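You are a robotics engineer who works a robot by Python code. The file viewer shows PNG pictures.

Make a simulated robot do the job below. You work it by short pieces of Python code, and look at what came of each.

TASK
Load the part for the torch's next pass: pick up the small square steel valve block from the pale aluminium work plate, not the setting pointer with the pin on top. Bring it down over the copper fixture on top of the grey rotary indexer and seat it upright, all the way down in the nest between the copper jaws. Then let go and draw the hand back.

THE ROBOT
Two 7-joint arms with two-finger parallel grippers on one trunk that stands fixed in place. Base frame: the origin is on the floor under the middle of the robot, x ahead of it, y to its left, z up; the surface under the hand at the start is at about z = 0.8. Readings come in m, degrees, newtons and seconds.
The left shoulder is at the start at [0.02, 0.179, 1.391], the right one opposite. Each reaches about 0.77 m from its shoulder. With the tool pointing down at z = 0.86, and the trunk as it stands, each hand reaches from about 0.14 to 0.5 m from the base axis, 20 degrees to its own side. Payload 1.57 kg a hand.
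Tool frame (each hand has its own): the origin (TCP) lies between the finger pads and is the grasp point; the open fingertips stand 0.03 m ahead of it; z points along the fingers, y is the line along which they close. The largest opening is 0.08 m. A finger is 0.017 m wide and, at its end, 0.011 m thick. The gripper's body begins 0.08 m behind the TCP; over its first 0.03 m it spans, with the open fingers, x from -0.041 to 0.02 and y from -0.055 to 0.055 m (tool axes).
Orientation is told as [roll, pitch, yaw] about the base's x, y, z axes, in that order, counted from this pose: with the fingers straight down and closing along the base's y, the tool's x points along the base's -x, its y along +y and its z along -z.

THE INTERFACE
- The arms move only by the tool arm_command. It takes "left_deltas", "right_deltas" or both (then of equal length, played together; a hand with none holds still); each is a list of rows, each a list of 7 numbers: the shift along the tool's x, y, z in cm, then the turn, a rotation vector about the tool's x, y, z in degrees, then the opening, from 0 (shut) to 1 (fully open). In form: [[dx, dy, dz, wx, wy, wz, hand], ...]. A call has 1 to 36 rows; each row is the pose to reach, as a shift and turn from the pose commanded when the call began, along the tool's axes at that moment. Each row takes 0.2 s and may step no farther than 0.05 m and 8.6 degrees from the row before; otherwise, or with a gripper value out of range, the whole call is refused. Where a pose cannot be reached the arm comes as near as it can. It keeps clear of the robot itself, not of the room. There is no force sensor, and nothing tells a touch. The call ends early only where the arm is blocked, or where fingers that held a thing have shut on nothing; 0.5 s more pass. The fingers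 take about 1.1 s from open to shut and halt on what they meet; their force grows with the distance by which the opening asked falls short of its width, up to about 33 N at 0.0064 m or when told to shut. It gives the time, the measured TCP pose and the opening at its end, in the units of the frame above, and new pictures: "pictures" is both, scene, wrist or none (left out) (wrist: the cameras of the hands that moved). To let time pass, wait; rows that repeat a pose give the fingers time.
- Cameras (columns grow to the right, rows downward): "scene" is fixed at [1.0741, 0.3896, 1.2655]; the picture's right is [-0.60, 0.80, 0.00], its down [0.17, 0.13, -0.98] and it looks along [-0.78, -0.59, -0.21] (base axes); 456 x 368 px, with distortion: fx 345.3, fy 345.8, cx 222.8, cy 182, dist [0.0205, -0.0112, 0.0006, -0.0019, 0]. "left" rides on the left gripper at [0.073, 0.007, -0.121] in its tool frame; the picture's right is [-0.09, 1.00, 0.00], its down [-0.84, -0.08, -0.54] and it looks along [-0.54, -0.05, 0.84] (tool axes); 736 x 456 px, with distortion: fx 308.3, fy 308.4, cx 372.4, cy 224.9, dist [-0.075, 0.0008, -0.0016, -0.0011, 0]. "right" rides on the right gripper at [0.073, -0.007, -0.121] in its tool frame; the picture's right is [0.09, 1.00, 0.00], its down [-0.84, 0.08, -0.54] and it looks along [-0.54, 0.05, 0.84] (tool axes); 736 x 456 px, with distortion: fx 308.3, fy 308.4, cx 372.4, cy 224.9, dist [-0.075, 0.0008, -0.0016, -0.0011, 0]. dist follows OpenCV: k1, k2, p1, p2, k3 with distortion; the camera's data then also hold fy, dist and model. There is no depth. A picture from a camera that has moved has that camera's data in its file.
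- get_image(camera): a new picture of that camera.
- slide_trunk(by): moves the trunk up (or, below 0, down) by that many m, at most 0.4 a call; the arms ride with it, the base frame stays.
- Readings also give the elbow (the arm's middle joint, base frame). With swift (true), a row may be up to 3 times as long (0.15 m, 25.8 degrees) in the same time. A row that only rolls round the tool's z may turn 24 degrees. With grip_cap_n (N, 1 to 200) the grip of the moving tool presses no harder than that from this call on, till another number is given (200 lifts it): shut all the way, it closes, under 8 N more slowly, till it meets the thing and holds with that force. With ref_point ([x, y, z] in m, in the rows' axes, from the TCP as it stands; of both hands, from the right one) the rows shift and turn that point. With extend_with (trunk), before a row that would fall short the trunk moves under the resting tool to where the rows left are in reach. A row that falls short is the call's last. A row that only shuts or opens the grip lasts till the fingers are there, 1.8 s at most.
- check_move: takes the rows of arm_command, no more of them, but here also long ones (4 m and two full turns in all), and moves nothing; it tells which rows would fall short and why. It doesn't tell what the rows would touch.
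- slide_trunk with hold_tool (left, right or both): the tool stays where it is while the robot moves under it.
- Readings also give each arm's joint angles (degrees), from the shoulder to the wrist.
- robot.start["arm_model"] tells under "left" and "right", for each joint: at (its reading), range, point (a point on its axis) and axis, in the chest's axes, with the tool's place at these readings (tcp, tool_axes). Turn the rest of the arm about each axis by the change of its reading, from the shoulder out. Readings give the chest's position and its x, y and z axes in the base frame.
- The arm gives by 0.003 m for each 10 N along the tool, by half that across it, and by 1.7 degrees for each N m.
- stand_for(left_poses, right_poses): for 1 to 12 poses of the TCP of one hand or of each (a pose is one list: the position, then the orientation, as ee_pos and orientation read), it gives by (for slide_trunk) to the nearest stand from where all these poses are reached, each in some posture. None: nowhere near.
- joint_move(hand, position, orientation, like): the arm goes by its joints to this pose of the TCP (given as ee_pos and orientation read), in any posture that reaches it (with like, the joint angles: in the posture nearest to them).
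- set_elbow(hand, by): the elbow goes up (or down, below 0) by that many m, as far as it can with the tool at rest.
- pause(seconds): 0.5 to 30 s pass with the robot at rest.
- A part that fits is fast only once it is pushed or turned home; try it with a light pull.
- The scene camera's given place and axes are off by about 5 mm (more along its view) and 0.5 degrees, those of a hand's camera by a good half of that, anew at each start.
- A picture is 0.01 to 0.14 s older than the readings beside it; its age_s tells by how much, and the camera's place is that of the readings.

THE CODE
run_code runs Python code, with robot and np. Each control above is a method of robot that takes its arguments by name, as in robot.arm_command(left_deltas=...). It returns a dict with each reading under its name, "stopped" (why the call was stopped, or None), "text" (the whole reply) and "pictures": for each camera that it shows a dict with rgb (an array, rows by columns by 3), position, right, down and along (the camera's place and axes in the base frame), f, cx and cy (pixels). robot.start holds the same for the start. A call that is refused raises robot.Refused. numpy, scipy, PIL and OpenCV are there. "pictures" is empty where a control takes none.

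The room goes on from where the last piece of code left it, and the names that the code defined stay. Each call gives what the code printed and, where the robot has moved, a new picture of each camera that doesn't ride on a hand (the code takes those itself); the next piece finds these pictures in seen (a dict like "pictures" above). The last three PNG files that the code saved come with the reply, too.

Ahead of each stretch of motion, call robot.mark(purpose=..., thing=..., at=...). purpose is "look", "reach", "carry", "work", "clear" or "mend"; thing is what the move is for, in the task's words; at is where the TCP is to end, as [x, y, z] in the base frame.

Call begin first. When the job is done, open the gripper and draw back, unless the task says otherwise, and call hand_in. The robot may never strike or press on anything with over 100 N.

Request:
begin()

```text
The code runs in /workdir/runs/start0.
time_s: 0.0
left_ee_pos: [0.3991, 0.0271, 1.3792]
left_orientation: [0.0, -0.1, 0.0]
left_width: 0.0801
left_joint angles: [126.6, 19.3, -103.5, 83.8, 124.0, -93.7, 61.5]
left_elbow: [0.2519, 0.2497, 1.5557]
right_ee_pos: [0.3145, -0.2482, 1.3784]
right_orientation: [0.0, 0.0, 0.0]
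right_width: 0.0798
right_joint angles: [-14.9, 128.1, 35.5, 111.8, -50.2, 89.7, -141.4]
right_elbow: [0.092, -0.3988, 1.5695]
trunk travel left (down, up): [-0.444, 0.126]
chest position: [-0.0008, 0.0014, 1.3899]
chest axes: [[1.0, 0.0002, 0.0], [-0.0002, 1.0, 0.0], [0.0, 0.0, 1.0]]
at 0 s; pictures: scene
```

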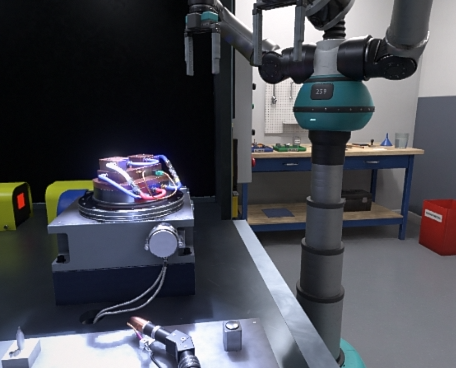

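```python
from PIL import Image
import cv2
print(robot.start.keys())
print(robot.start['text'])
P={}
for c in ['scene','left','right']:
    r=robot.get_image(camera=c)
    p=r['pictures'][c]; P[c]=p
    print(c,{k:v for k,v in p.items() if k!='rgb'})
    s=3 if c=='scene' else 2
    Image.fromarray(p['rgb']).resize((p['rgb'].shape[1]*s,p['rgb'].shape[0]*s),Image.LANCZOS).save(c+'0.png')
print(robot.start['arm_model'])
```

```text
dict_keys(['stopped', 'text', 'time_s', 'left_ee_pos', 'left_orientation', 'left_width', 'left_joint angles', 'left_elbow', 'right_ee_pos', 'right_orientation', 'right_width', 'right_joint angles', 'right_elbow', 'trunk travel left (down, up)', 'chest position', 'chest axes', 'pictures', 'arm_model'])
time_s: 0.0
left_ee_pos: [0.3991, 0.0271, 1.3792]
left_orientation: [0.0, -0.1, 0.0]
left_width: 0.0801
left_joint angles: [126.6, 19.3, -103.5, 83.8, 124.0, -93.7, 61.5]
left_elbow: [0.2519, 0.2497, 1.5557]
right_ee_pos: [0.3145, -0.2482, 1.3784]
right_orientation: [0.0, 0.0, 0.0]
right_width: 0.0798
right_joint angles: [-14.9, 128.1, 35.5, 111.8, -50.2, 89.7, -141.4]
right_elbow: [0.092, -0.3988, 1.5695]
trunk travel left (down, up): [-0.444, 0.126]
chest position: [-0.0008, 0.0014, 1.3899]
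chest axes: [[1.0, 0.0002, 0.0], [-0.0002, 1.0, 0.0], [0.0, 0.0, 1.0]]
scene {'position': array([1.0741, 0.3896, 1.2655]), 'right': array([-0.6005,  0.7997,  0.    ]), 'down': array([ 0.1702,  0.1278, -0.9771]), 'along': array([-0.7813, -0.5867, -0.2129]), 'f': 345.3, 'cx': 222.8, 'cy': 182.0, 'fy': 345.8, 'dist': array([ 0.0205, -0.0112,  0.0006, -0.0019,  0.    ]), 'model': 'radial', 'age_s': 0.104}
left {'position': array([0.3282, 0.0339, 1.5007]), 'right': array([9.090e-02, 9.958e-01, 5.000e-04]), 'down': array([ 0.836 , -0.0766,  0.5434]), 'along': array([ 0.5412, -0.049 , -0.8395]), 'f': 308.3, 'cx': 372.4, 'cy': 224.9, 'fy': 308.4, 'dist': array([-0.075 ,  0.0008, -0.0016, -0.0011,  0.    ]), 'model': 'radial', 'age_s': 0.108}
right {'position': array([ 0.2437, -0.2533,  1.4982]), 'right': array([-9.220e-02,  9.958e-01,  2.000e-04]), 'down': array([0.8361, 0.0773, 0.5431]), 'along': array([ 0.5407,  0.0502, -0.8397]), 'f': 308.3, 'cx': 372.4, 'cy': 224.9, 'fy': 308.4, 'dist': array([-0.075 ,  0.0008, -0.0016, -0.0011,  0.    ]), 'model': 'radial', 'age_s': 0.103}
{'left': {'at': [126.61, 19.32, -103.46, 83.75, 124.02, -93.75, 61.53], 'range': [[-66.0, 170.0], [-23.0, 147.0], [-147.0, 147.0], [2.0, 144.0], [-164.0, 164.0], [-115.0, 115.0], [-172.0, 172.0]], 'point': [[0.02, 0.1132, 0.0], [0.02, 0.1792, 0.0], [0.0862, 0.2081, 0.0492], [0.2518, 0.2496, 0.164], [0.313, 0.1863, 0.1856], [0.4002, 0.0261, 0.1977], [0.4002, 0.0261, 0.1427]], 'axis': [[0.0, -1.0, 0.0], [-0.5964, 0.0, 0.8027], [-0.7575, -0.3308, -0.5628], [0.5182, 0.2197, -0.8266], [-0.4771, 0.8763, -0.0662], [-0.8782, -0.4782, -0.0008], [-0.0011, 0.0004, 1.0]], 'slides': [False, False, False, False, False, False, False], 'tcp': [0.4004, 0.0261, -0.0123], 'tool_axes': [[-1.0, -0.0018, -0.0011], [-0.0018, 1.0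, -0.0004], [0.0011, -0.0004, -1.0]]}, 'right': {'at': [-14.87, 128.07, 35.49, 111.78, -50.2, 89.7, -141.38], 'range': [[-66.0, 170.0], [-23.0, 147.0], [-147.0, 147.0], [2.0, 144.0], [-164.0, 164.0], [-115.0, 115.0], [-172.0, 172.0]], 'point': [[0.02, -0.1132, 0.0], [0.02, -0.1792, 0.0], [0.0338, -0.248, 0.0521], [0.0917, -0.3983, 0.1801], [0.1725, -0.3615, 0.1978], [0.3153, -0.2474, 0.1969], [0.3153, -0.2474, 0.1419]], 'axis': [[0.0, -1.0, 0.0], [-0.9665, 0.0, 0.2566], [0.1582, -0.7873, 0.596], [-0.3966, 0.5021, 0.7685], [0.781, 0.6245, -0.005], [-0.6245, 0.781, 0.0003], [0.0, 0.0004, -1.0]], 'slides': [False, False, False, False, False, False, False], 'tcp': [0.3153, -0.2473, -0.0131], 'tool_axes': [[-1.0, -0.0006, 0.0], [-0.0006, 1.0, 0.0004], [0.0, 0.0004, -1.0]]}}
at 0 s; pictures: scene0.png, left0.png, right0.png
```

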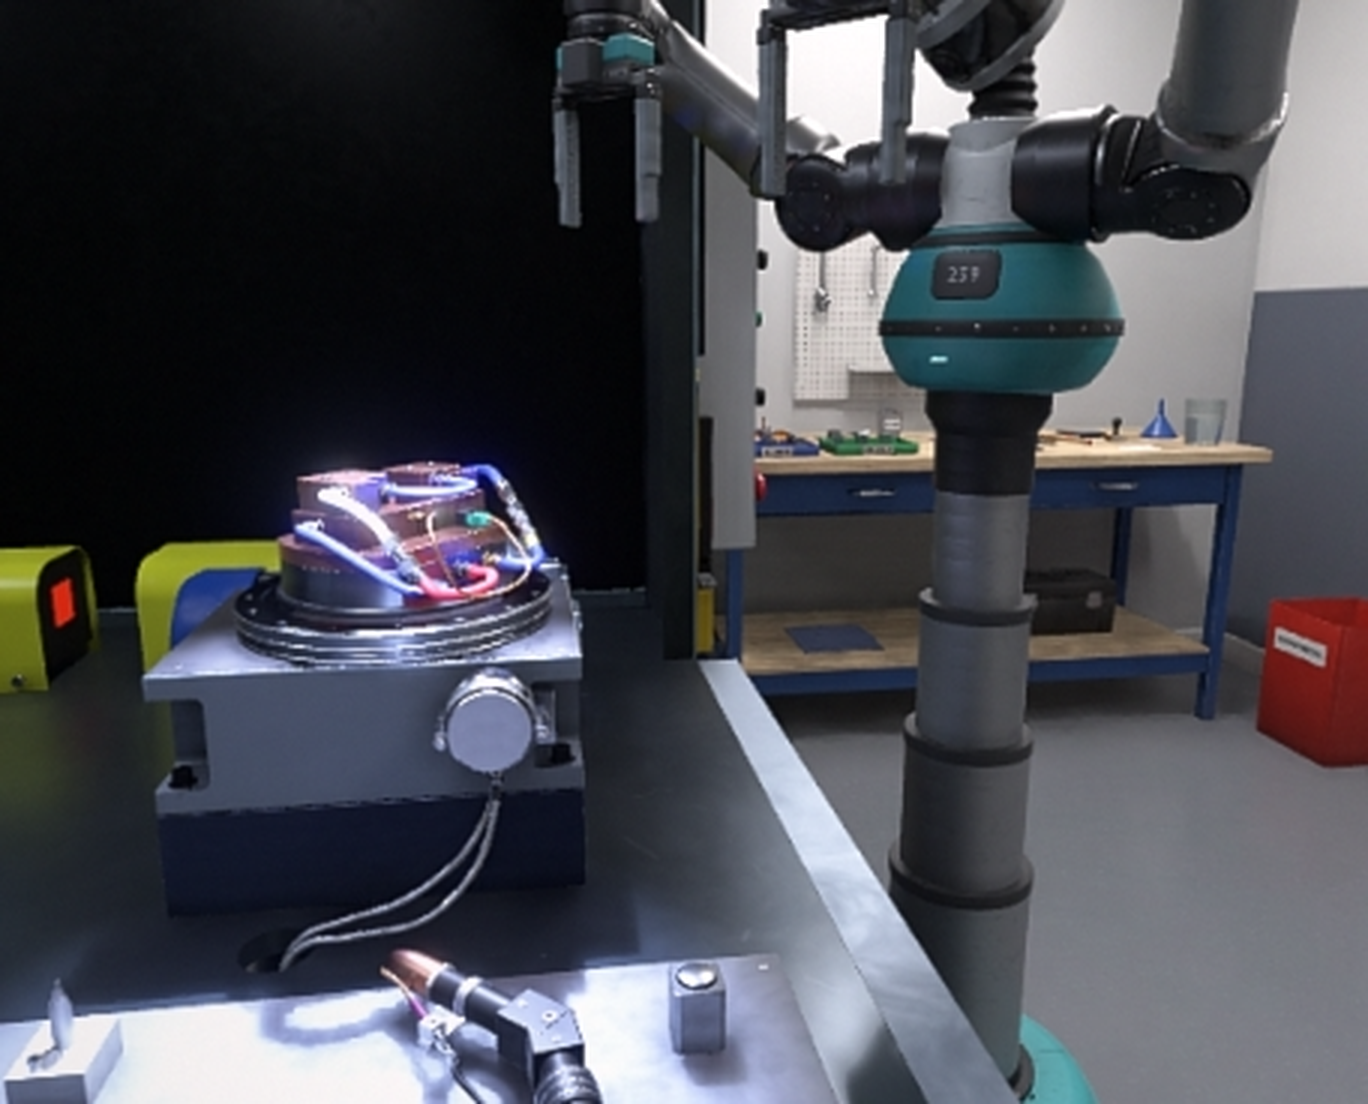

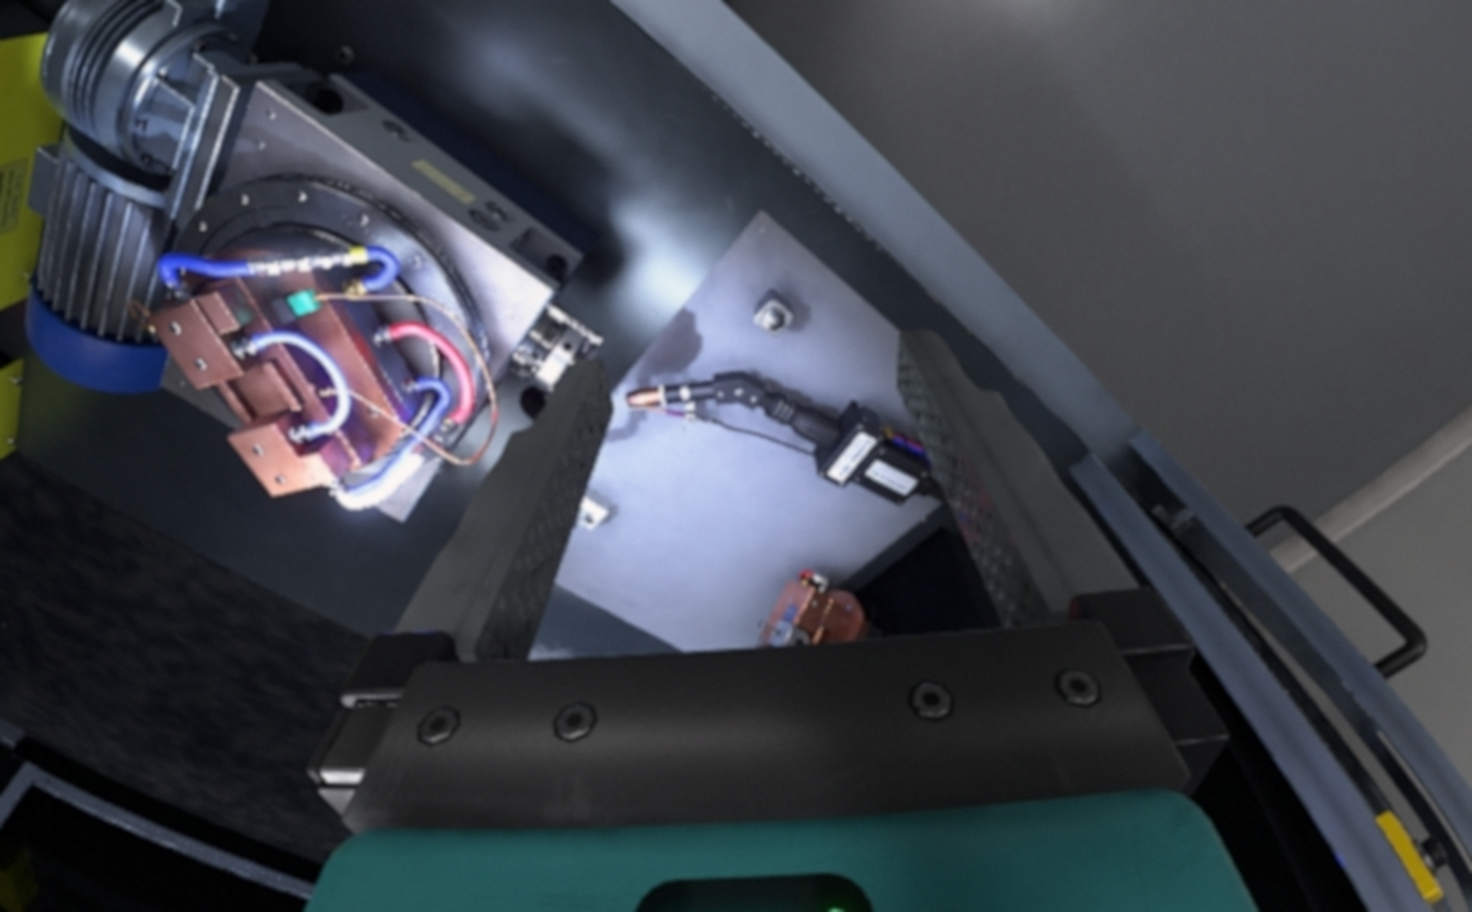

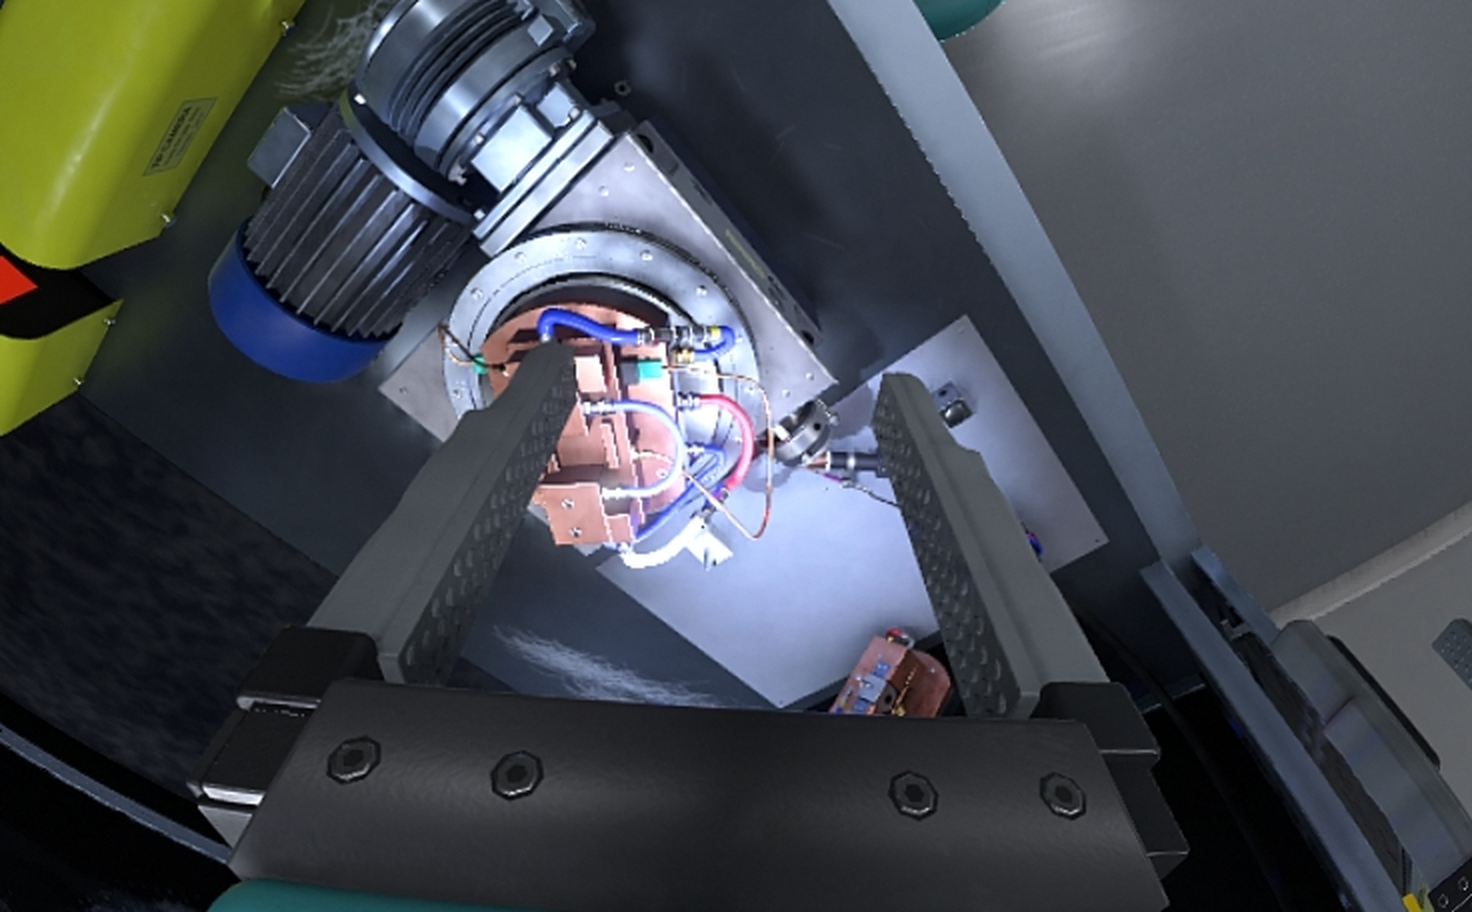

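```python
def K(p): return np.array([[p['f'],0,p['cx']],[0,p['fy'],p['cy']],[0,0,1.]])
def Rc(p): return np.stack([p['right'],p['down'],p['along']],1)
def ray(p,uv):
    n=cv2.undistortPointsIter(np.array([[uv]],float),K(p),np.array(p['dist']),None,None,(3,50,1e-9))[0,0]
    d=Rc(p)@np.array([n[0],n[1],1.]); return np.array(p['position']),d/np.linalg.norm(d)
def onz(p,uv,z):
    o,d=ray(p,uv); return o+d*(z-o[2])/d[2]
def proj(p,X):
    X=np.atleast_2d(np.array(X,float)); Xc=(X-p['position'])@Rc(p)
    return cv2.projectPoints(Xc,np.zeros(3),np.zeros(3),K(p),np.array(p['dist']))[0][:,0]
def tri(obs):
    A=np.zeros((3,3));b=np.zeros(3)
    for p,uv in obs:
        o,d=ray(p,uv);M=np.eye(3)-np.outer(d,d);A+=M;b+=M@o
    X=np.linalg.solve(A,b)
    return X,[np.round(proj(p,X)[0]-uv,1) for p,uv in obs]
from PIL import ImageDraw
def crop(p,box,s,name,grid=10,pts=None,gamma=1.0,lines=None):
    x0,y0,x1,y1=box
    a=p['rgb']
    if gamma!=1: a=(255*(a/255.)**gamma).astype(np.uint8)
    im=Image.fromarray(a).crop(box).resize(((x1-x0)*s,(y1-y0)*s),Image.BICUBIC)
    d=ImageDraw.Draw(im)
    f=lambda u,v:((u-x0+.5)*s,(v-y0+.5)*s)
    if grid:
        for u in range((x0//grid+1)*grid,x1,grid):
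            X=f(u,0)[0]; d.line([(X,0),(X,8)],fill='yellow'); d.text((X+2,8),str(u),fill='yellow')
        for v in range((y0//grid+1)*grid,y1,grid):
            Y=f(0,v)[1]; d.line([(0,Y),(8,Y)],fill='yellow'); d.text((10,Y-4),str(v),fill='yellow')
        for u in range((x0//grid+1)*grid,x1,grid):
            for v in range((y0//grid+1)*grid,y1,grid):
                X,Y=f(u,v); d.ellipse([X-1,Y-1,X+1,Y+1],fill='lime')
    if pts is not None:
        for u,v in pts:
            X,Y=f(u,v); d.ellipse([X-3,Y-3,X+3,Y+3],outline='red')
    if lines is not None:
        for L in lines:
            d.line([f(*q) for q in L],fill='cyan')
    im.save(name)
    return im
crop(P['left'],(50,110,220,260),7,'a.png')
crop(P['right'],(230,150,370,290),7,'b.png')
crop(P['scene'],(80,140,200,220),10,'c.png')
print(tri([(P['scene'],(232,325)),(P['left'],(386,158)),(P['right'],(478,206))]))
```

```text
(array([0.58021046, 0.04008375, 0.84659794]), [array([-0.6,  0.2]), array([-0.7,  1.7]), array([ 1.4, -1.6])])
at 0 s; pictures: a.png, b.png, c.png
```

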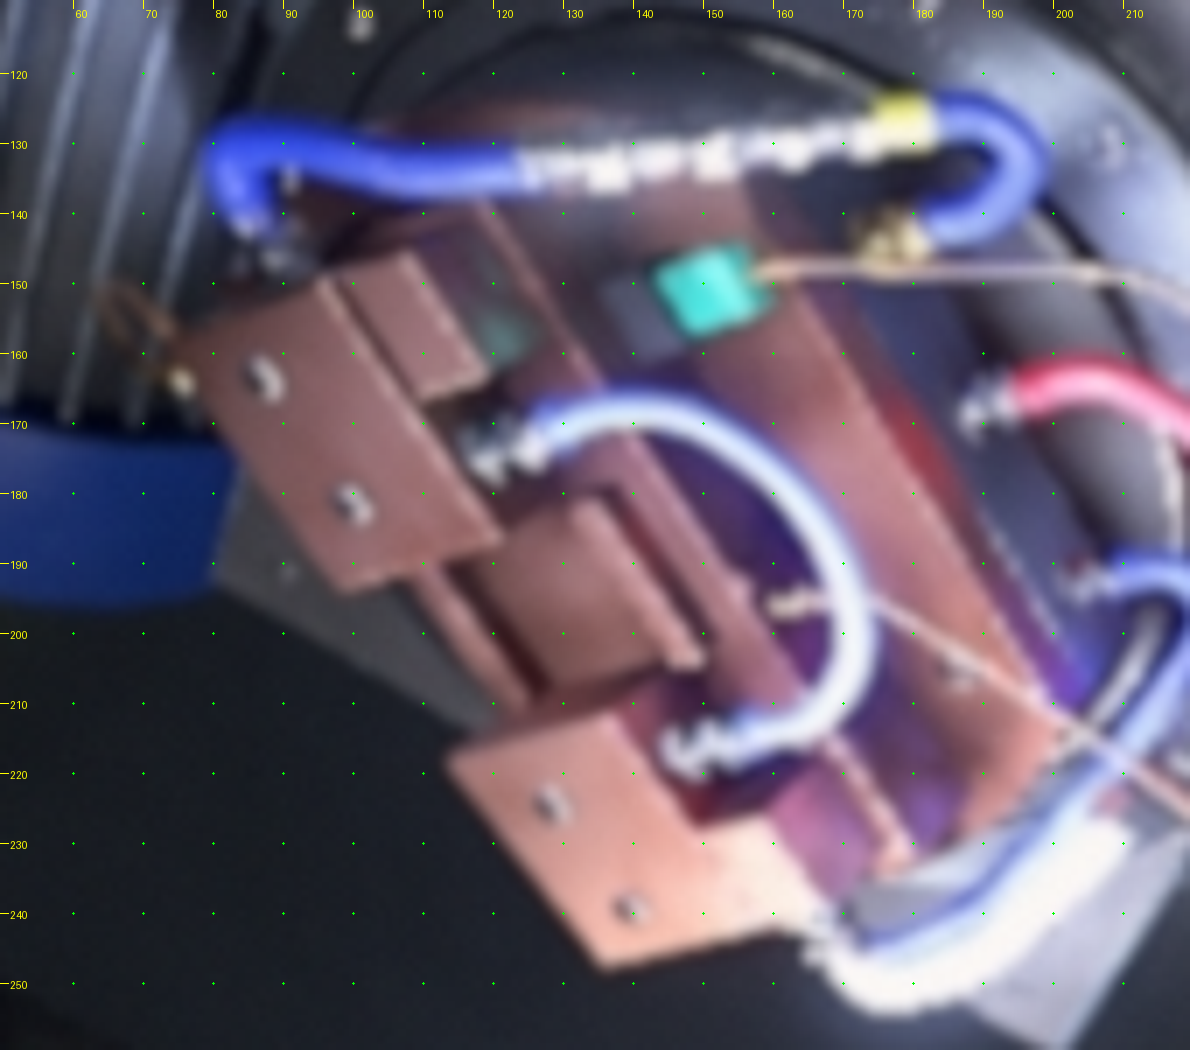

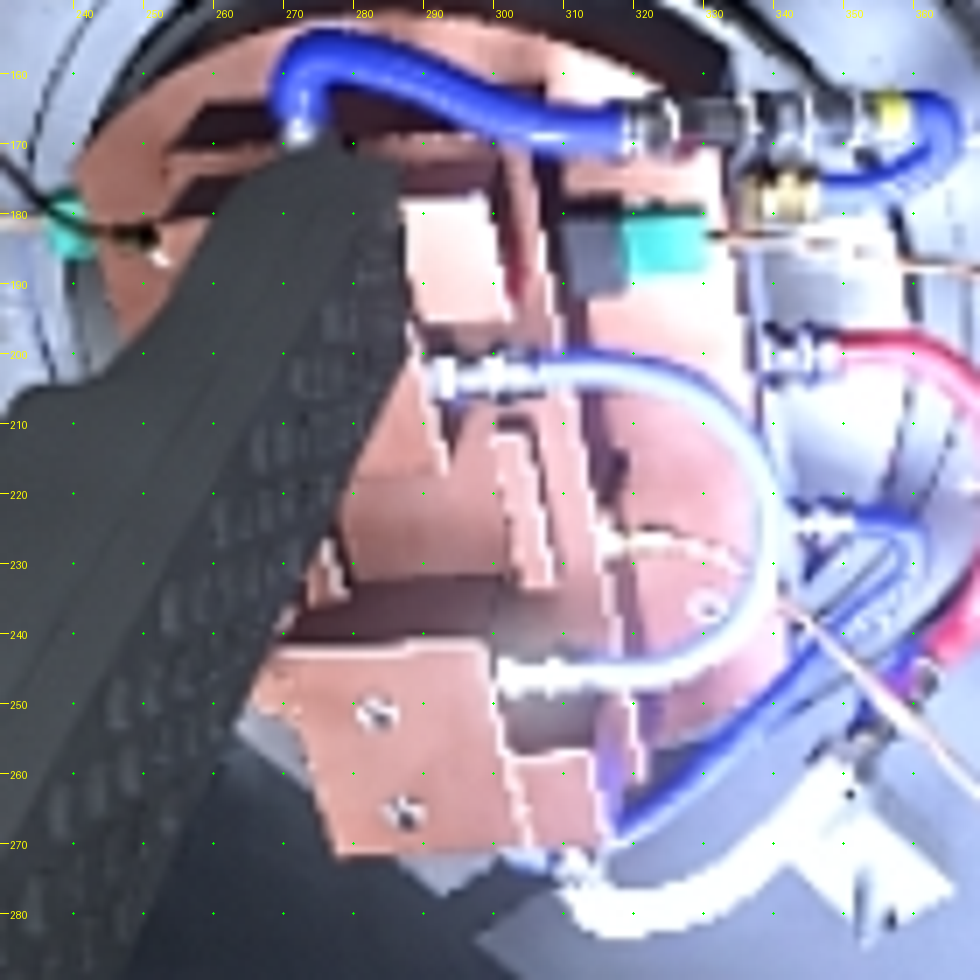

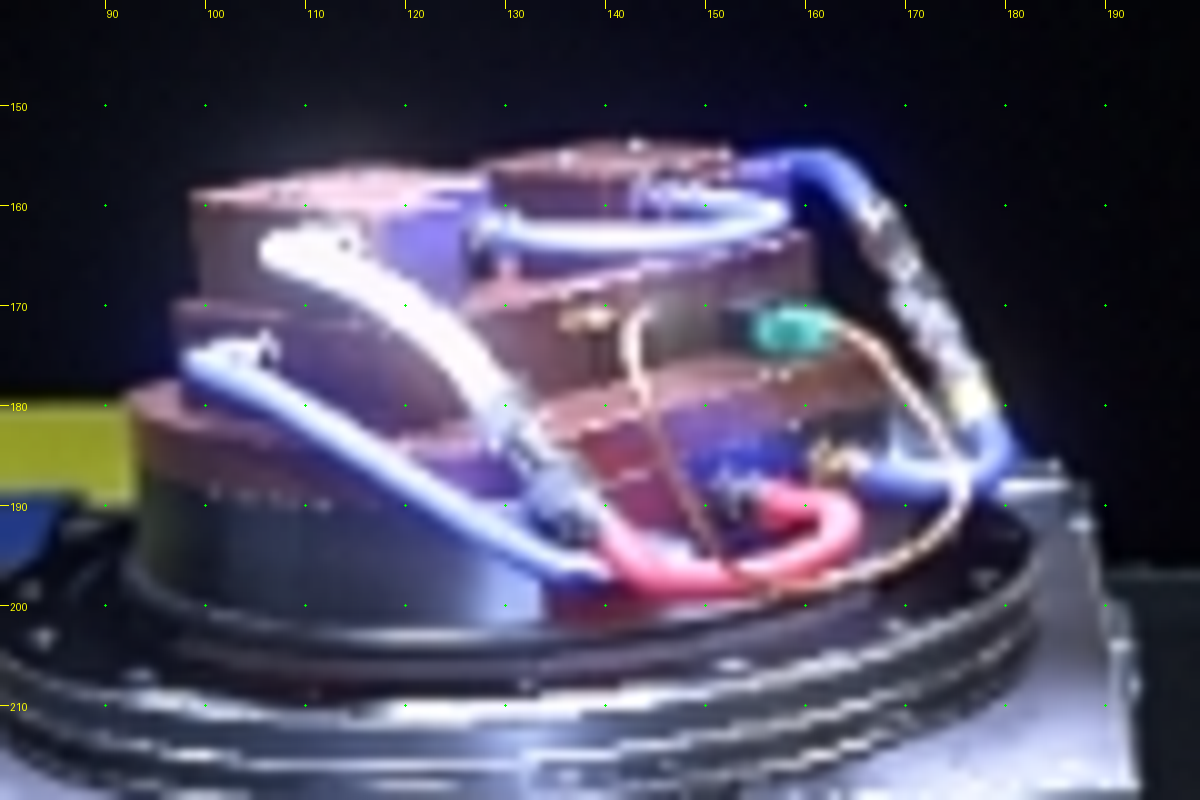

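```python
L,R,S=P['left'],P['right'],P['scene']
np.set_printoptions(precision=4,suppress=True)
for n,o in dict(
 s3=[(L,(128.5,224.5)),(R,(283.3,251.5))],
 s4=[(L,(139.7,239.3)),(R,(287.2,265.7))],
 j2_far_left=[(L,(136,248)),(R,(277.8,271.7))],
 j2_far_left3=[(L,(136,248)),(R,(277.8,271.7)),(S,(98.7,158.7))],
 j2_near_right=[(L,(137,211.5)),(R,(299,242))],
 j1_far_right=[(L,(121,186.7)),(R,(293.5,217))],
 rib_a=[(L,(133,181.5)),(R,(302,212))],
 rib_b=[(L,(148,204.3)),(R,(306.5,233))],
 green=[(L,(151,151)),(R,(324.5,184)),(S,(158.7,172))],
 scr=[(L,(186.7,205.5)),(R,(330.5,236.5))],
 plate_c=[(L,(381,104.5)),(R,(483,157)),(S,(258,318))],
 plate_scr=[(L,(381,114.5)),(R,(481,164)),(S,(254,322))],
 ).items(): print(n,*tri(o))
crop(P['left'],(360,130,415,185),16,'a.png',grid=5)
crop(P['right'],(450,175,505,230),16,'b.png',grid=5)
crop(P['scene'],(205,308,260,363),16,'c.png',grid=5)
```

```text
s3 [ 0.5399 -0.361   1.1258] [array([-0.6,  2.4]), array([ 0.8, -2.3])]
s4 [ 0.5683 -0.3569  1.1255] [array([-0.6,  2.2]), array([ 0.8, -2.2])]
j2_far_left [ 0.5845 -0.3736  1.1241] [array([-0.5,  1.8]), array([ 0.6, -1.8])]
j2_far_left3 [ 0.5769 -0.3676  1.1354] [array([-3.9,  2.1]), array([ 2.3, -0.4]), array([0.4, 1.4])]
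j2_near_right [ 0.5205 -0.3365  1.124 ] [array([-0.6,  2.6]), array([ 0.9, -2.6])]
j1_far_right [ 0.48   -0.3438  1.1202] [array([-0.5,  2.5]), array([ 0.8, -2.4])]
rib_a [ 0.4799 -0.3346  1.1049] [array([-0.4,  2.4]), array([ 0.8, -2.3])]
rib_b [ 0.5184 -0.3292  1.1044] [array([-0.3,  1.7]), array([ 0.6, -1.7])]
green [ 0.4416 -0.3013  1.0895] [array([-4. ,  1.9]), array([ 2.5, -0.5]), array([0.4, 1.2])]
scr [ 0.5457 -0.2952  1.0685] [array([-0.5,  2.4]), array([ 0.8, -2.3])]
plate_c [0.4729 0.0366 0.8024] [array([-1.5,  1.5]), array([ 1.8, -1.1]), array([-0.1,  0.5])]
plate_scr [0.492  0.0364 0.8029] [array([-0.9,  0.4]), array([ 1.6, -0.5]), array([-0.7,  0.4])]
at 0 s; pictures: a.png, b.png, c.png
```

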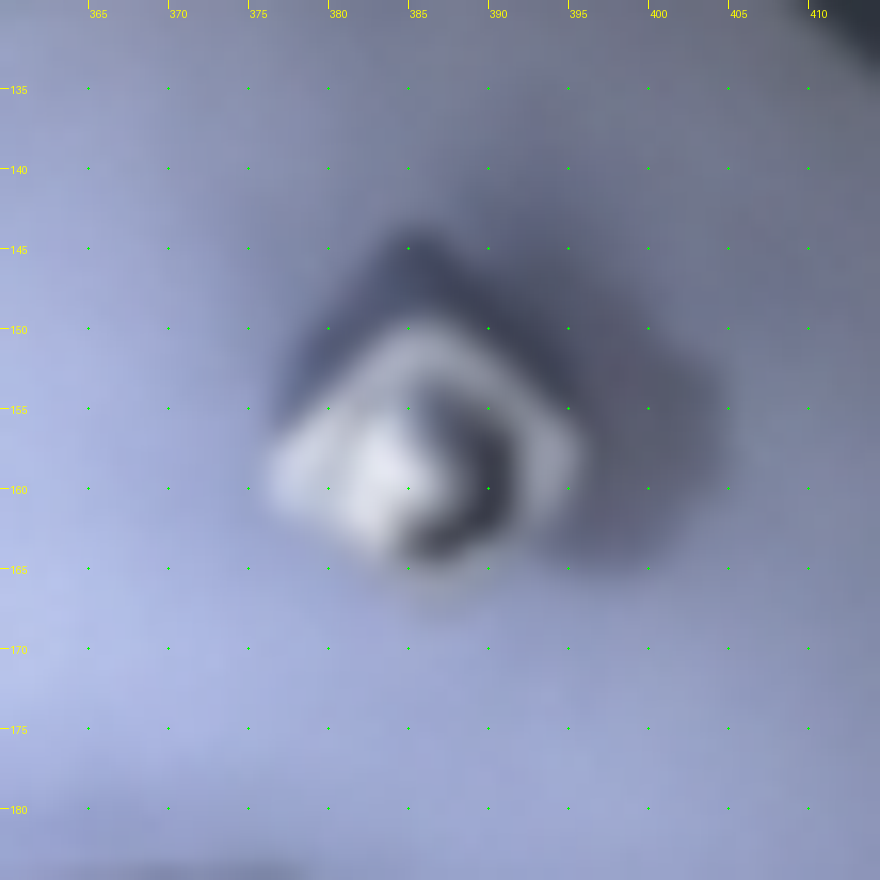

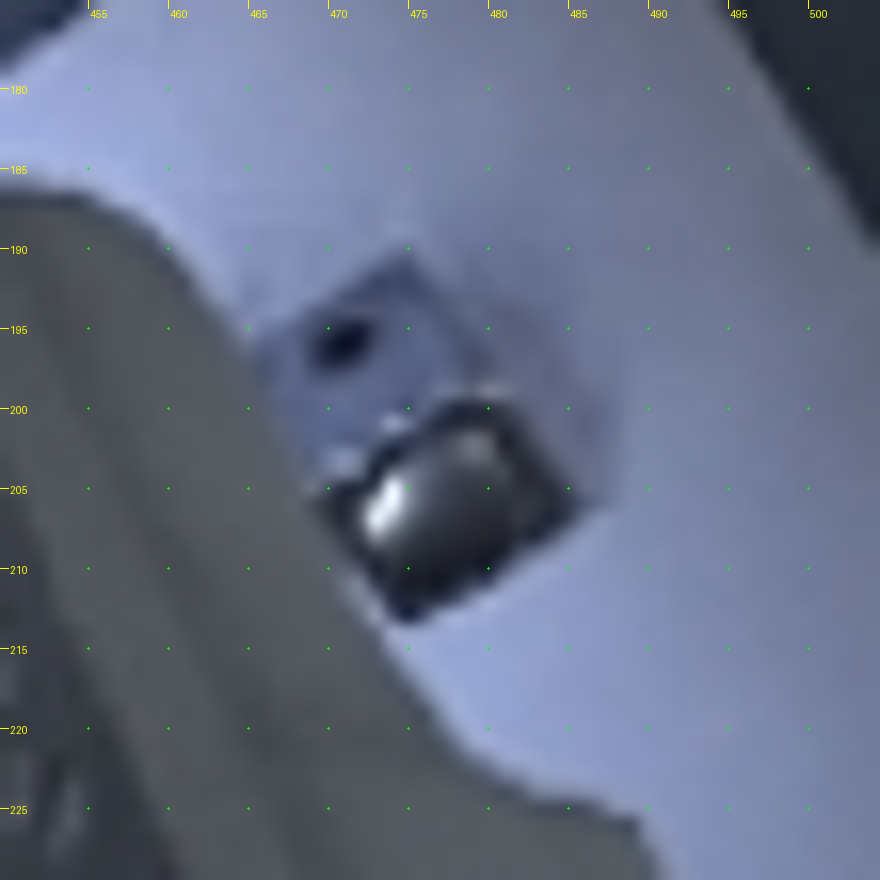

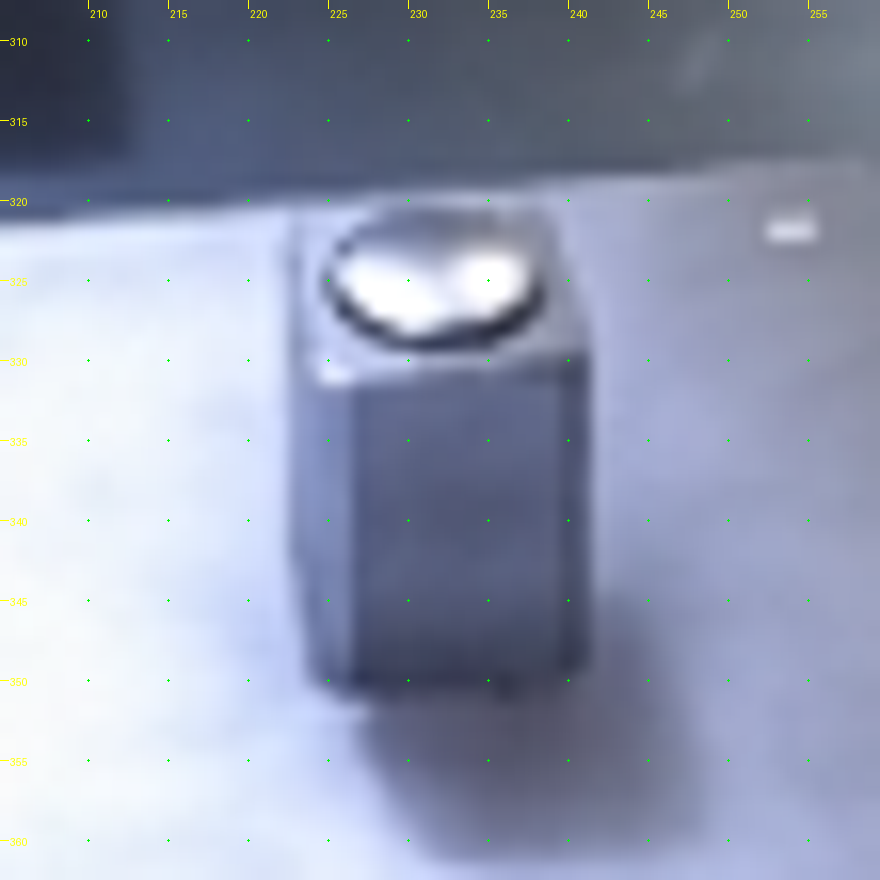

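```python
for n,o in dict(
 idx_corner=[(L,(277,146)),(R,(417,191)),(S,(193.5,219))],
 enc=[(L,(283,178)),(R,(408,220)),(S,(163,243))],
 torch_tip=[(L,(314,199)),(R,(404,231)),(S,(131,320))],
 torch_knee=[(L,(370,195)),(S,(181,338))],
 pin=[(R,(353,284)),(S,(19,327))],
 ).items(): print(n,*tri(o))
print('post',onz(S,(226,219),0.79),onz(S,(246,220),0.79), 'edge',onz(L,(362,0),0.79),onz(L,(570,215),0.79))
for z in (0.845,0.85):
  for p,cs in ((L,[(385.5,148.7),(396.7,157.7),(387,168.5),(375.3,159.3)]),(R,[(480,198.3),(486.5,206),(474.7,214),(468.7,205.3)]),(S,[(238.5,319.8),(241.7,329.7),(224.5,331.7),(222.5,321)])):
    Q=np.array([onz(p,c,z) for c in cs]); e=np.roll(Q,-1,0)-Q
    print(z,Q.mean(0),np.linalg.norm(e,axis=1),np.degrees(np.arctan2(e[:,1],e[:,0]))%90)
print(onz(S,(225,351.5),0.802),onz(S,(241.5,349.7),0.802))
def ortho(p,z,xr,yr,res,name=None,grid=0.05):
    xs=np.arange(xr[1],xr[0],-res); ys=np.arange(yr[1],yr[0],-res)
    X,Y=np.meshgrid(xs,ys,indexing='ij')
    uv=proj(p,np.stack([X.ravel(),Y.ravel(),np.full(X.size,z)],1)).reshape(X.shape+(2,)).astype(np.float32)
    im=Image.fromarray(cv2.remap(p['rgb'],uv[...,0],uv[...,1],cv2.INTER_CUBIC))
    d=ImageDraw.Draw(im)
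    if grid:
      for x in np.arange(np.ceil(xr[0]/grid)*grid,xr[1],grid):
        d.text((0,(xr[1]-x)/res-5),'%.3f'%x,fill='yellow')
        for y in np.arange(np.ceil(yr[0]/grid)*grid,yr[1],grid):
            u,v=(yr[1]-y)/res,(xr[1]-x)/res; d.ellipse([u-1,v-1,u+1,v+1],fill='lime'); d.text((u-12,0),'%.3f'%y,fill='yellow')
    if name: im.save(name)
    return im
ortho(L,0.81,(0.2,0.9),(-0.4,0.45),0.0008,'a.png')
from scipy.spatial.transform import Rotation as Rot, Slerp
R0=np.diag([-1.,1,-1])
def Rof(rpy): return Rot.from_euler('xyz',rpy,degrees=True).as_matrix()@R0
print(Rof([0,-30,45]))
for th in (15,20,25,30,35,40):
    r=robot.stand_for(right_poses=[[0.575,0.035,0.845,0,-th,45]])
    r2=robot.stand_for(right_poses=[[0.575,0.035,0.845,0,-th,45],[0.5,-0.355,1.2,0,-th,9],[0.5,-0.355,1.14,0,-th,9]])
    print(th,r['text'],r2['text'])
```

```text
idx_corner [ 0.482  -0.1452  0.9995] [array([-2.5,  1.5]), array([ 3. , -1.3]), array([-0.6,  0.7])]
enc [ 0.5626 -0.1562  0.9647] [array([1.5, 4.7]), array([-2.5, -2.8]), array([ 2.7, -0.4])]
torch_tip [ 0.6754 -0.1374  0.839 ] [array([1.4, 2.9]), array([-2.3, -1.5]), array([ 2.8, -0.4])]
torch_knee [ 0.6674 -0.0061  0.8479] [array([-1.5,  1.3]), array([2.4, 0.9])]
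pin [ 0.8448 -0.2504  0.8715] [array([ 0.4, -0.5]), array([-0.9, -0.4])]
post [-0.0774 -0.4577  0.79  ] [-0.1181 -0.3809  0.79  ] edge [0.2734 0.0196 0.79  ] [0.8046 0.544  0.79  ]
0.845 [0.5785 0.0421 0.845 ] [0.0327 0.0332 0.0345 0.0331] [45.6687 45.6016 45.339  42.5181]
0.845 [0.5858 0.0371 0.845 ] [0.0294 0.0342 0.0314 0.0312] [49.0043 47.2872 43.3981 43.6639]
0.845 [0.5785 0.0399 0.845 ] [0.0319 0.0338 0.0338 0.0326] [45.531  47.0968 43.4818 43.815 ]
0.85 [0.5766 0.0421 0.85  ] [0.0325 0.033  0.0343 0.0328] [45.6687 45.6016 45.339  42.5181]
0.85 [0.5831 0.0349 0.85  ] [0.0292 0.0339 0.0312 0.031 ] [49.0043 47.2872 43.3981 43.6639]
0.85 [0.5844 0.044  0.85  ] [0.0315 0.0334 0.0334 0.0322] [45.531  47.0968 43.4818 43.815 ]
[0.6019 0.0407 0.802 ] [0.5785 0.0635 0.802 ]
[[-0.6124 -0.7071  0.3536]
 [-0.6124  0.7071  0.3536]
 [-0.5     0.     -0.866 ]]
15 by: None by: None
20 by: -0.3 by: None
25 by: -0.3 by: -0.3
30 by: -0.3 by: -0.2
35 by: -0.4 by: -0.2
40 by: -0.4 by: -0.2
at 0 s; pictures: scene, a.png
```

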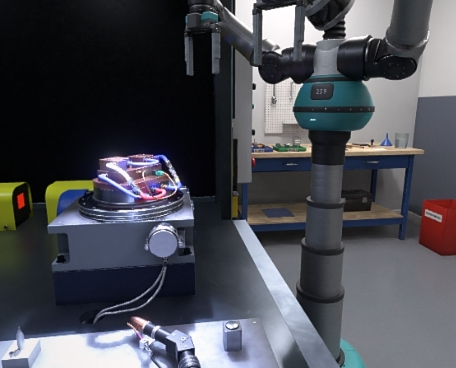

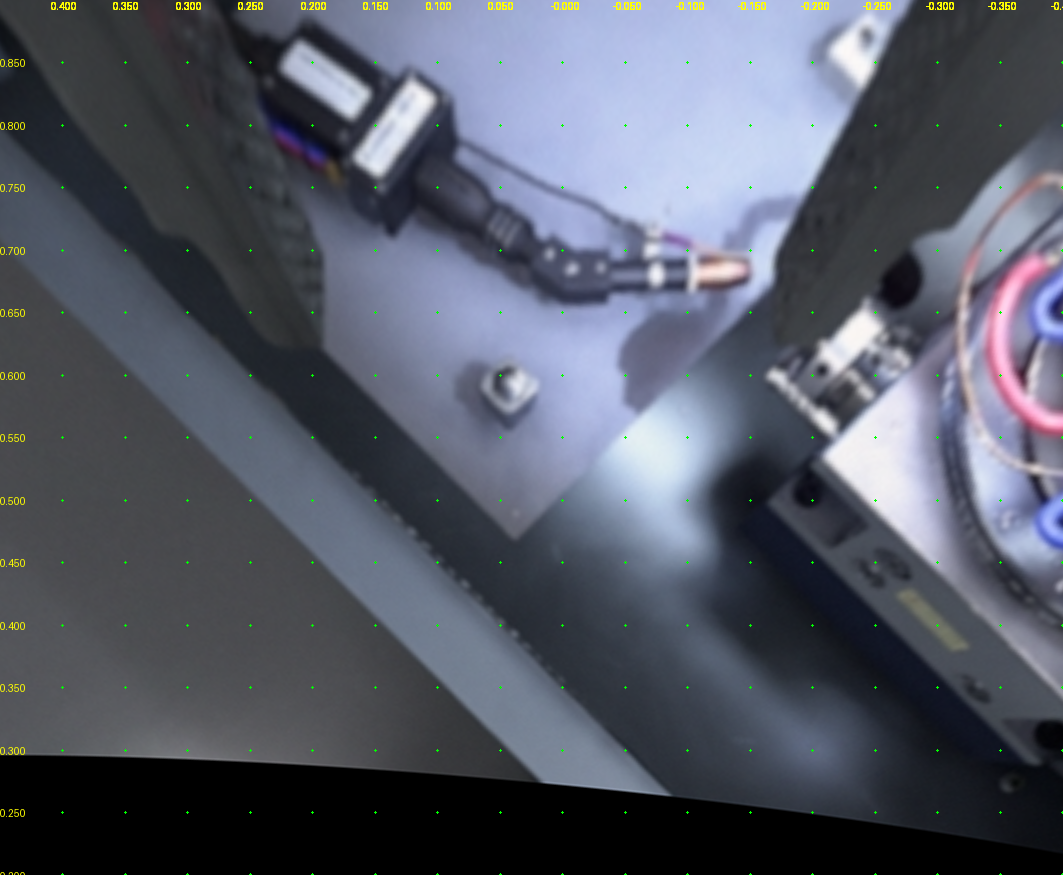

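```python
from scipy.optimize import least_squares
AM=robot.start['arm_model']
def fk(hand,q,chest):
    m=AM[hand]; Rr=np.eye(3); t=np.zeros(3); pts=[]
    for i in range(7):
        p=np.array(m['point'][i]); a=np.array(m['axis'][i]); a/=np.linalg.norm(a)
        pts.append(Rr@p+t+chest)
        Ri=Rot.from_rotvec(a*np.radians(q[i]-m['at'][i])).as_matrix()
        t=t+Rr@(p-Ri@p); Rr=Rr@Ri
    return Rr@np.array(m['tcp'])+t+chest, Rr@np.array(m['tool_axes']).T, np.array(pts)
def ik(hand,pos,Rt,chest,q0):
    rg=np.array(AM[hand]['range']); q0=np.array(q0,float)
    def f(q):
        p,Rr,_=fk(hand,q,chest)
        return np.r_[(p-pos)*1000,Rot.from_matrix(Rr@Rt.T).as_rotvec()*300,(q-q0)*0.01]
    s=least_squares(f,np.clip(q0,rg[:,0]+1,rg[:,1]-1),bounds=(rg[:,0],rg[:,1]))
    return s.x,np.linalg.norm(s.fun[:6])
def sim(hand,wps,chest,q):
    for (p0,o0),(p1,o1) in zip(wps[:-1],wps[1:]):
        for s in np.linspace(0,1,9)[1:]:
            p=np.array(p0)*(1-s)+np.array(p1)*s; o=np.array(o0)*(1-s)+np.array(o1)*s
            q,e=ik(hand,p,Rof(o),chest,q)
        print('  ',p,o,np.round(q),'err %.1f'%e,'elbow',fk(hand,q,chest)[2][3])
    return q
for th,dz in ((25,-0.22),(25,-0.26),(30,-0.22),(30,-0.25)):
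    print(th,dz)
    ch=np.array([-0.0008,0.0014,1.3899+dz])
    w=[([0.3145,-0.2482,1.3784+dz],[0,0,0]),([0.45,-0.07,1.07],[0,-th*.7,30]),([0.55,0.01,0.93],[0,-th,45]),([0.576,0.036,0.85],[0,-th,45]),([0.55,0.0,1.1],[0,-th,45]),([0.5,-0.2,1.22],[0,-th,20]),([0.495,-0.355,1.2],[0,-th,9]),([0.495,-0.355,1.145],[0,-th,9])]
    sim('right',w,ch,AM['right']['at'])
print('left')
sim('left',[([0.3991,0.0271,1.3792],[0,0,0]),([0.33,0.26,1.3792],[0,0,0])],np.array([0,0,1.39]),AM['left']['at'])
```

```text
25 -0.22
   [ 0.45 -0.07  1.07] [  0.  -17.5  30. ] [ -54.  147.   62.  102.  -71.   63. -148.] err 0.0 elbow [ 0.2352 -0.3155  1.3112]
   [0.55 0.01 0.93] [  0. -25.  45.] [ -66.  147.   52.  100.  -81.   33. -163.] err 96.0 elbow [ 0.2605 -0.3178  1.258 ]
   [0.576 0.036 0.85 ] [  0. -25.  45.] [ -66.  147.   44.  102.  -87.   23. -159.] err 163.0 elbow [ 0.2604 -0.3199  1.2549]
   [0.55 0.   1.1 ] [  0. -25.  45.] [ -66.  147.   76.   89.  -75.   59. -171.] err 58.7 elbow [ 0.2588 -0.3133  1.269 ]
   [ 0.5  -0.2   1.22] [  0. -25.  20.] [ -55.  136.   84.   79.  -76.   89. -163.] err 0.0 elbow [ 0.2084 -0.3608  1.2976]
   [ 0.495 -0.355  1.2  ] [  0. -25.   9.] [ -66.  122.   99.   74.  -89.   97. -172.] err 3.2 elbow [ 0.1803 -0.4097  1.2465]
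   [ 0.495 -0.355  1.145] [  0. -25.   9.] [ -66.  117.   89.   81.  -86.   87. -170.] err 0.0 elbow [ 0.1633 -0.4244  1.2333]
25 -0.26
   [ 0.45 -0.07  1.07] [  0.  -17.5  30. ] [ -52.  147.   66.   99.  -68.   69. -151.] err 0.0 elbow [ 0.2294 -0.3147  1.2804]
   [0.55 0.01 0.93] [  0. -25.  45.] [ -66.  147.   57.   97.  -79.   38. -165.] err 82.4 elbow [ 0.2604 -0.3165  1.2203]
   [0.576 0.036 0.85 ] [  0. -25.  45.] [ -66.  147.   48.  101.  -84.   27. -162.] err 143.6 elbow [ 0.2605 -0.3187  1.2166]
   [0.55 0.   1.1 ] [  0. -25.  45.] [ -66.  147.   82.   86.  -75.   65. -171.] err 61.8 elbow [ 0.2579 -0.3128  1.2318]
   [ 0.5  -0.2   1.22] [  0. -25.  20.] [ -55.  140.   90.   71.  -77.   95. -166.] err 0.0 elbow [ 0.2156 -0.3436  1.2696]
   [ 0.495 -0.355  1.2  ] [  0. -25.   9.] [ -62.  126.  100.   69.  -90.  101. -172.] err 11.5 elbow [ 0.1871 -0.3978  1.2247]
   [ 0.495 -0.355  1.145] [  0. -25.   9.] [ -66.  121.   96.   75.  -88.   94. -172.] err 0.7 elbow [ 0.1757 -0.4139  1.2029]
30 -0.22
   [ 0.45 -0.07  1.07] [  0. -21.  30.] [ -49.  147.   56.  105.  -71.   56. -147.] err 0.0 elbow [ 0.2243 -0.3167  1.3256]
   [0.55 0.01 0.93] [  0. -30.  45.] [ -66.  147.   50.  100.  -85.   28. -160.] err 87.1 elbow [ 0.2605 -0.3182  1.2574]
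   [0.576 0.036 0.85 ] [  0. -30.  45.] [ -66.  147.   43.  103.  -93.   19. -154.] err 156.5 elbow [ 0.2603 -0.3203  1.2544]
   [0.55 0.   1.1 ] [  0. -30.  45.] [ -66.  147.   75.   89.  -76.   55. -170.] err 45.3 elbow [ 0.2589 -0.3134  1.2685]
   [ 0.5  -0.2   1.22] [  0. -30.  20.] [ -52.  132.   80.   85.  -76.   82. -161.] err 0.0 elbow [ 0.1936 -0.3744  1.2984]
   [ 0.495 -0.355  1.2  ] [  0. -30.   9.] [ -52.  119.   77.   78.  -81.   84. -172.] err 0.0 elbow [ 0.1519 -0.4201  1.2663]
   [ 0.495 -0.355  1.145] [  0. -30.   9.] [ -56.  114.   75.   86.  -83.   77. -169.] err 0.0 elbow [ 0.1419 -0.4331  1.2431]
30 -0.25
   [ 0.45 -0.07  1.07] [  0. -21.  30.] [ -47.  147.   58.  103.  -67.   60. -150.] err 0.0 elbow [ 0.2174 -0.3163  1.3046]
   [0.55 0.01 0.93] [  0. -30.  45.] [ -66.  147.   54.   99.  -82.   32. -162.] err 75.6 elbow [ 0.2605 -0.3172  1.2291]
   [0.576 0.036 0.85 ] [  0. -30.  45.] [ -66.  147.   46.  102.  -89.   22. -157.] err 140.9 elbow [ 0.2604 -0.3194  1.2256]
   [0.55 0.   1.1 ] [  0. -30.  45.] [ -66.  147.   80.   87.  -75.   60. -170.] err 46.8 elbow [ 0.2582 -0.313   1.2407]
   [ 0.5  -0.2   1.22] [  0. -30.  20.] [ -55.  135.   90.   80.  -78.   89. -163.] err 0.0 elbow [ 0.2047 -0.3642  1.268 ]
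   [ 0.495 -0.355  1.2  ] [  0. -30.   9.] [ -64.  122.  101.   74.  -90.   96. -172.] err 2.7 elbow [ 0.1752 -0.4112  1.2222]
   [ 0.495 -0.355  1.145] [  0. -30.   9.] [ -66.  116.   94.   82.  -88.   87. -170.] err 0.0 elbow [ 0.1575 -0.4276  1.2035]
left
   [0.33   0.26   1.3792] [0. 0. 0.] [ 136.   62. -107.  107.  117. -107.   46.] err 0.0 elbow [0.1362 0.425  1.4982]
at 0 s; pictures: none, as the robot has not moved
```

```python
def avg(c,n=8):
    ps=[robot.get_image(camera=c)['pictures'][c] for _ in range(n)]
    p=dict(ps[-1]); p['rgb']=np.clip(np.mean([q['rgb'].astype(float) for q in ps],0)+.5,0,255).astype(np.uint8); return p
S=avg('scene',4)
tips=[[0.3145,-0.2482+s*0.0455,1.3484] for s in (-1,1)]+[[0.3991,0.0271+s*0.0455,1.3492] for s in (-1,1)]
print(proj(S,tips))
crop(S,(175,0,315,100),8,'a.png',pts=proj(S,tips),gamma=0.6)
crop(S,(185,150,285,250),10,'b.png',gamma=0.5)
crop(S,(0,0,456,368),3,'c.png',grid=50,gamma=0.45)
```

```text
[[190.7491  76.4486]
 [216.1736  74.7475]
 [259.227   66.9679]
 [298.2066  63.9009]]
at 0 s; pictures: a.png, b.png, c.png
```

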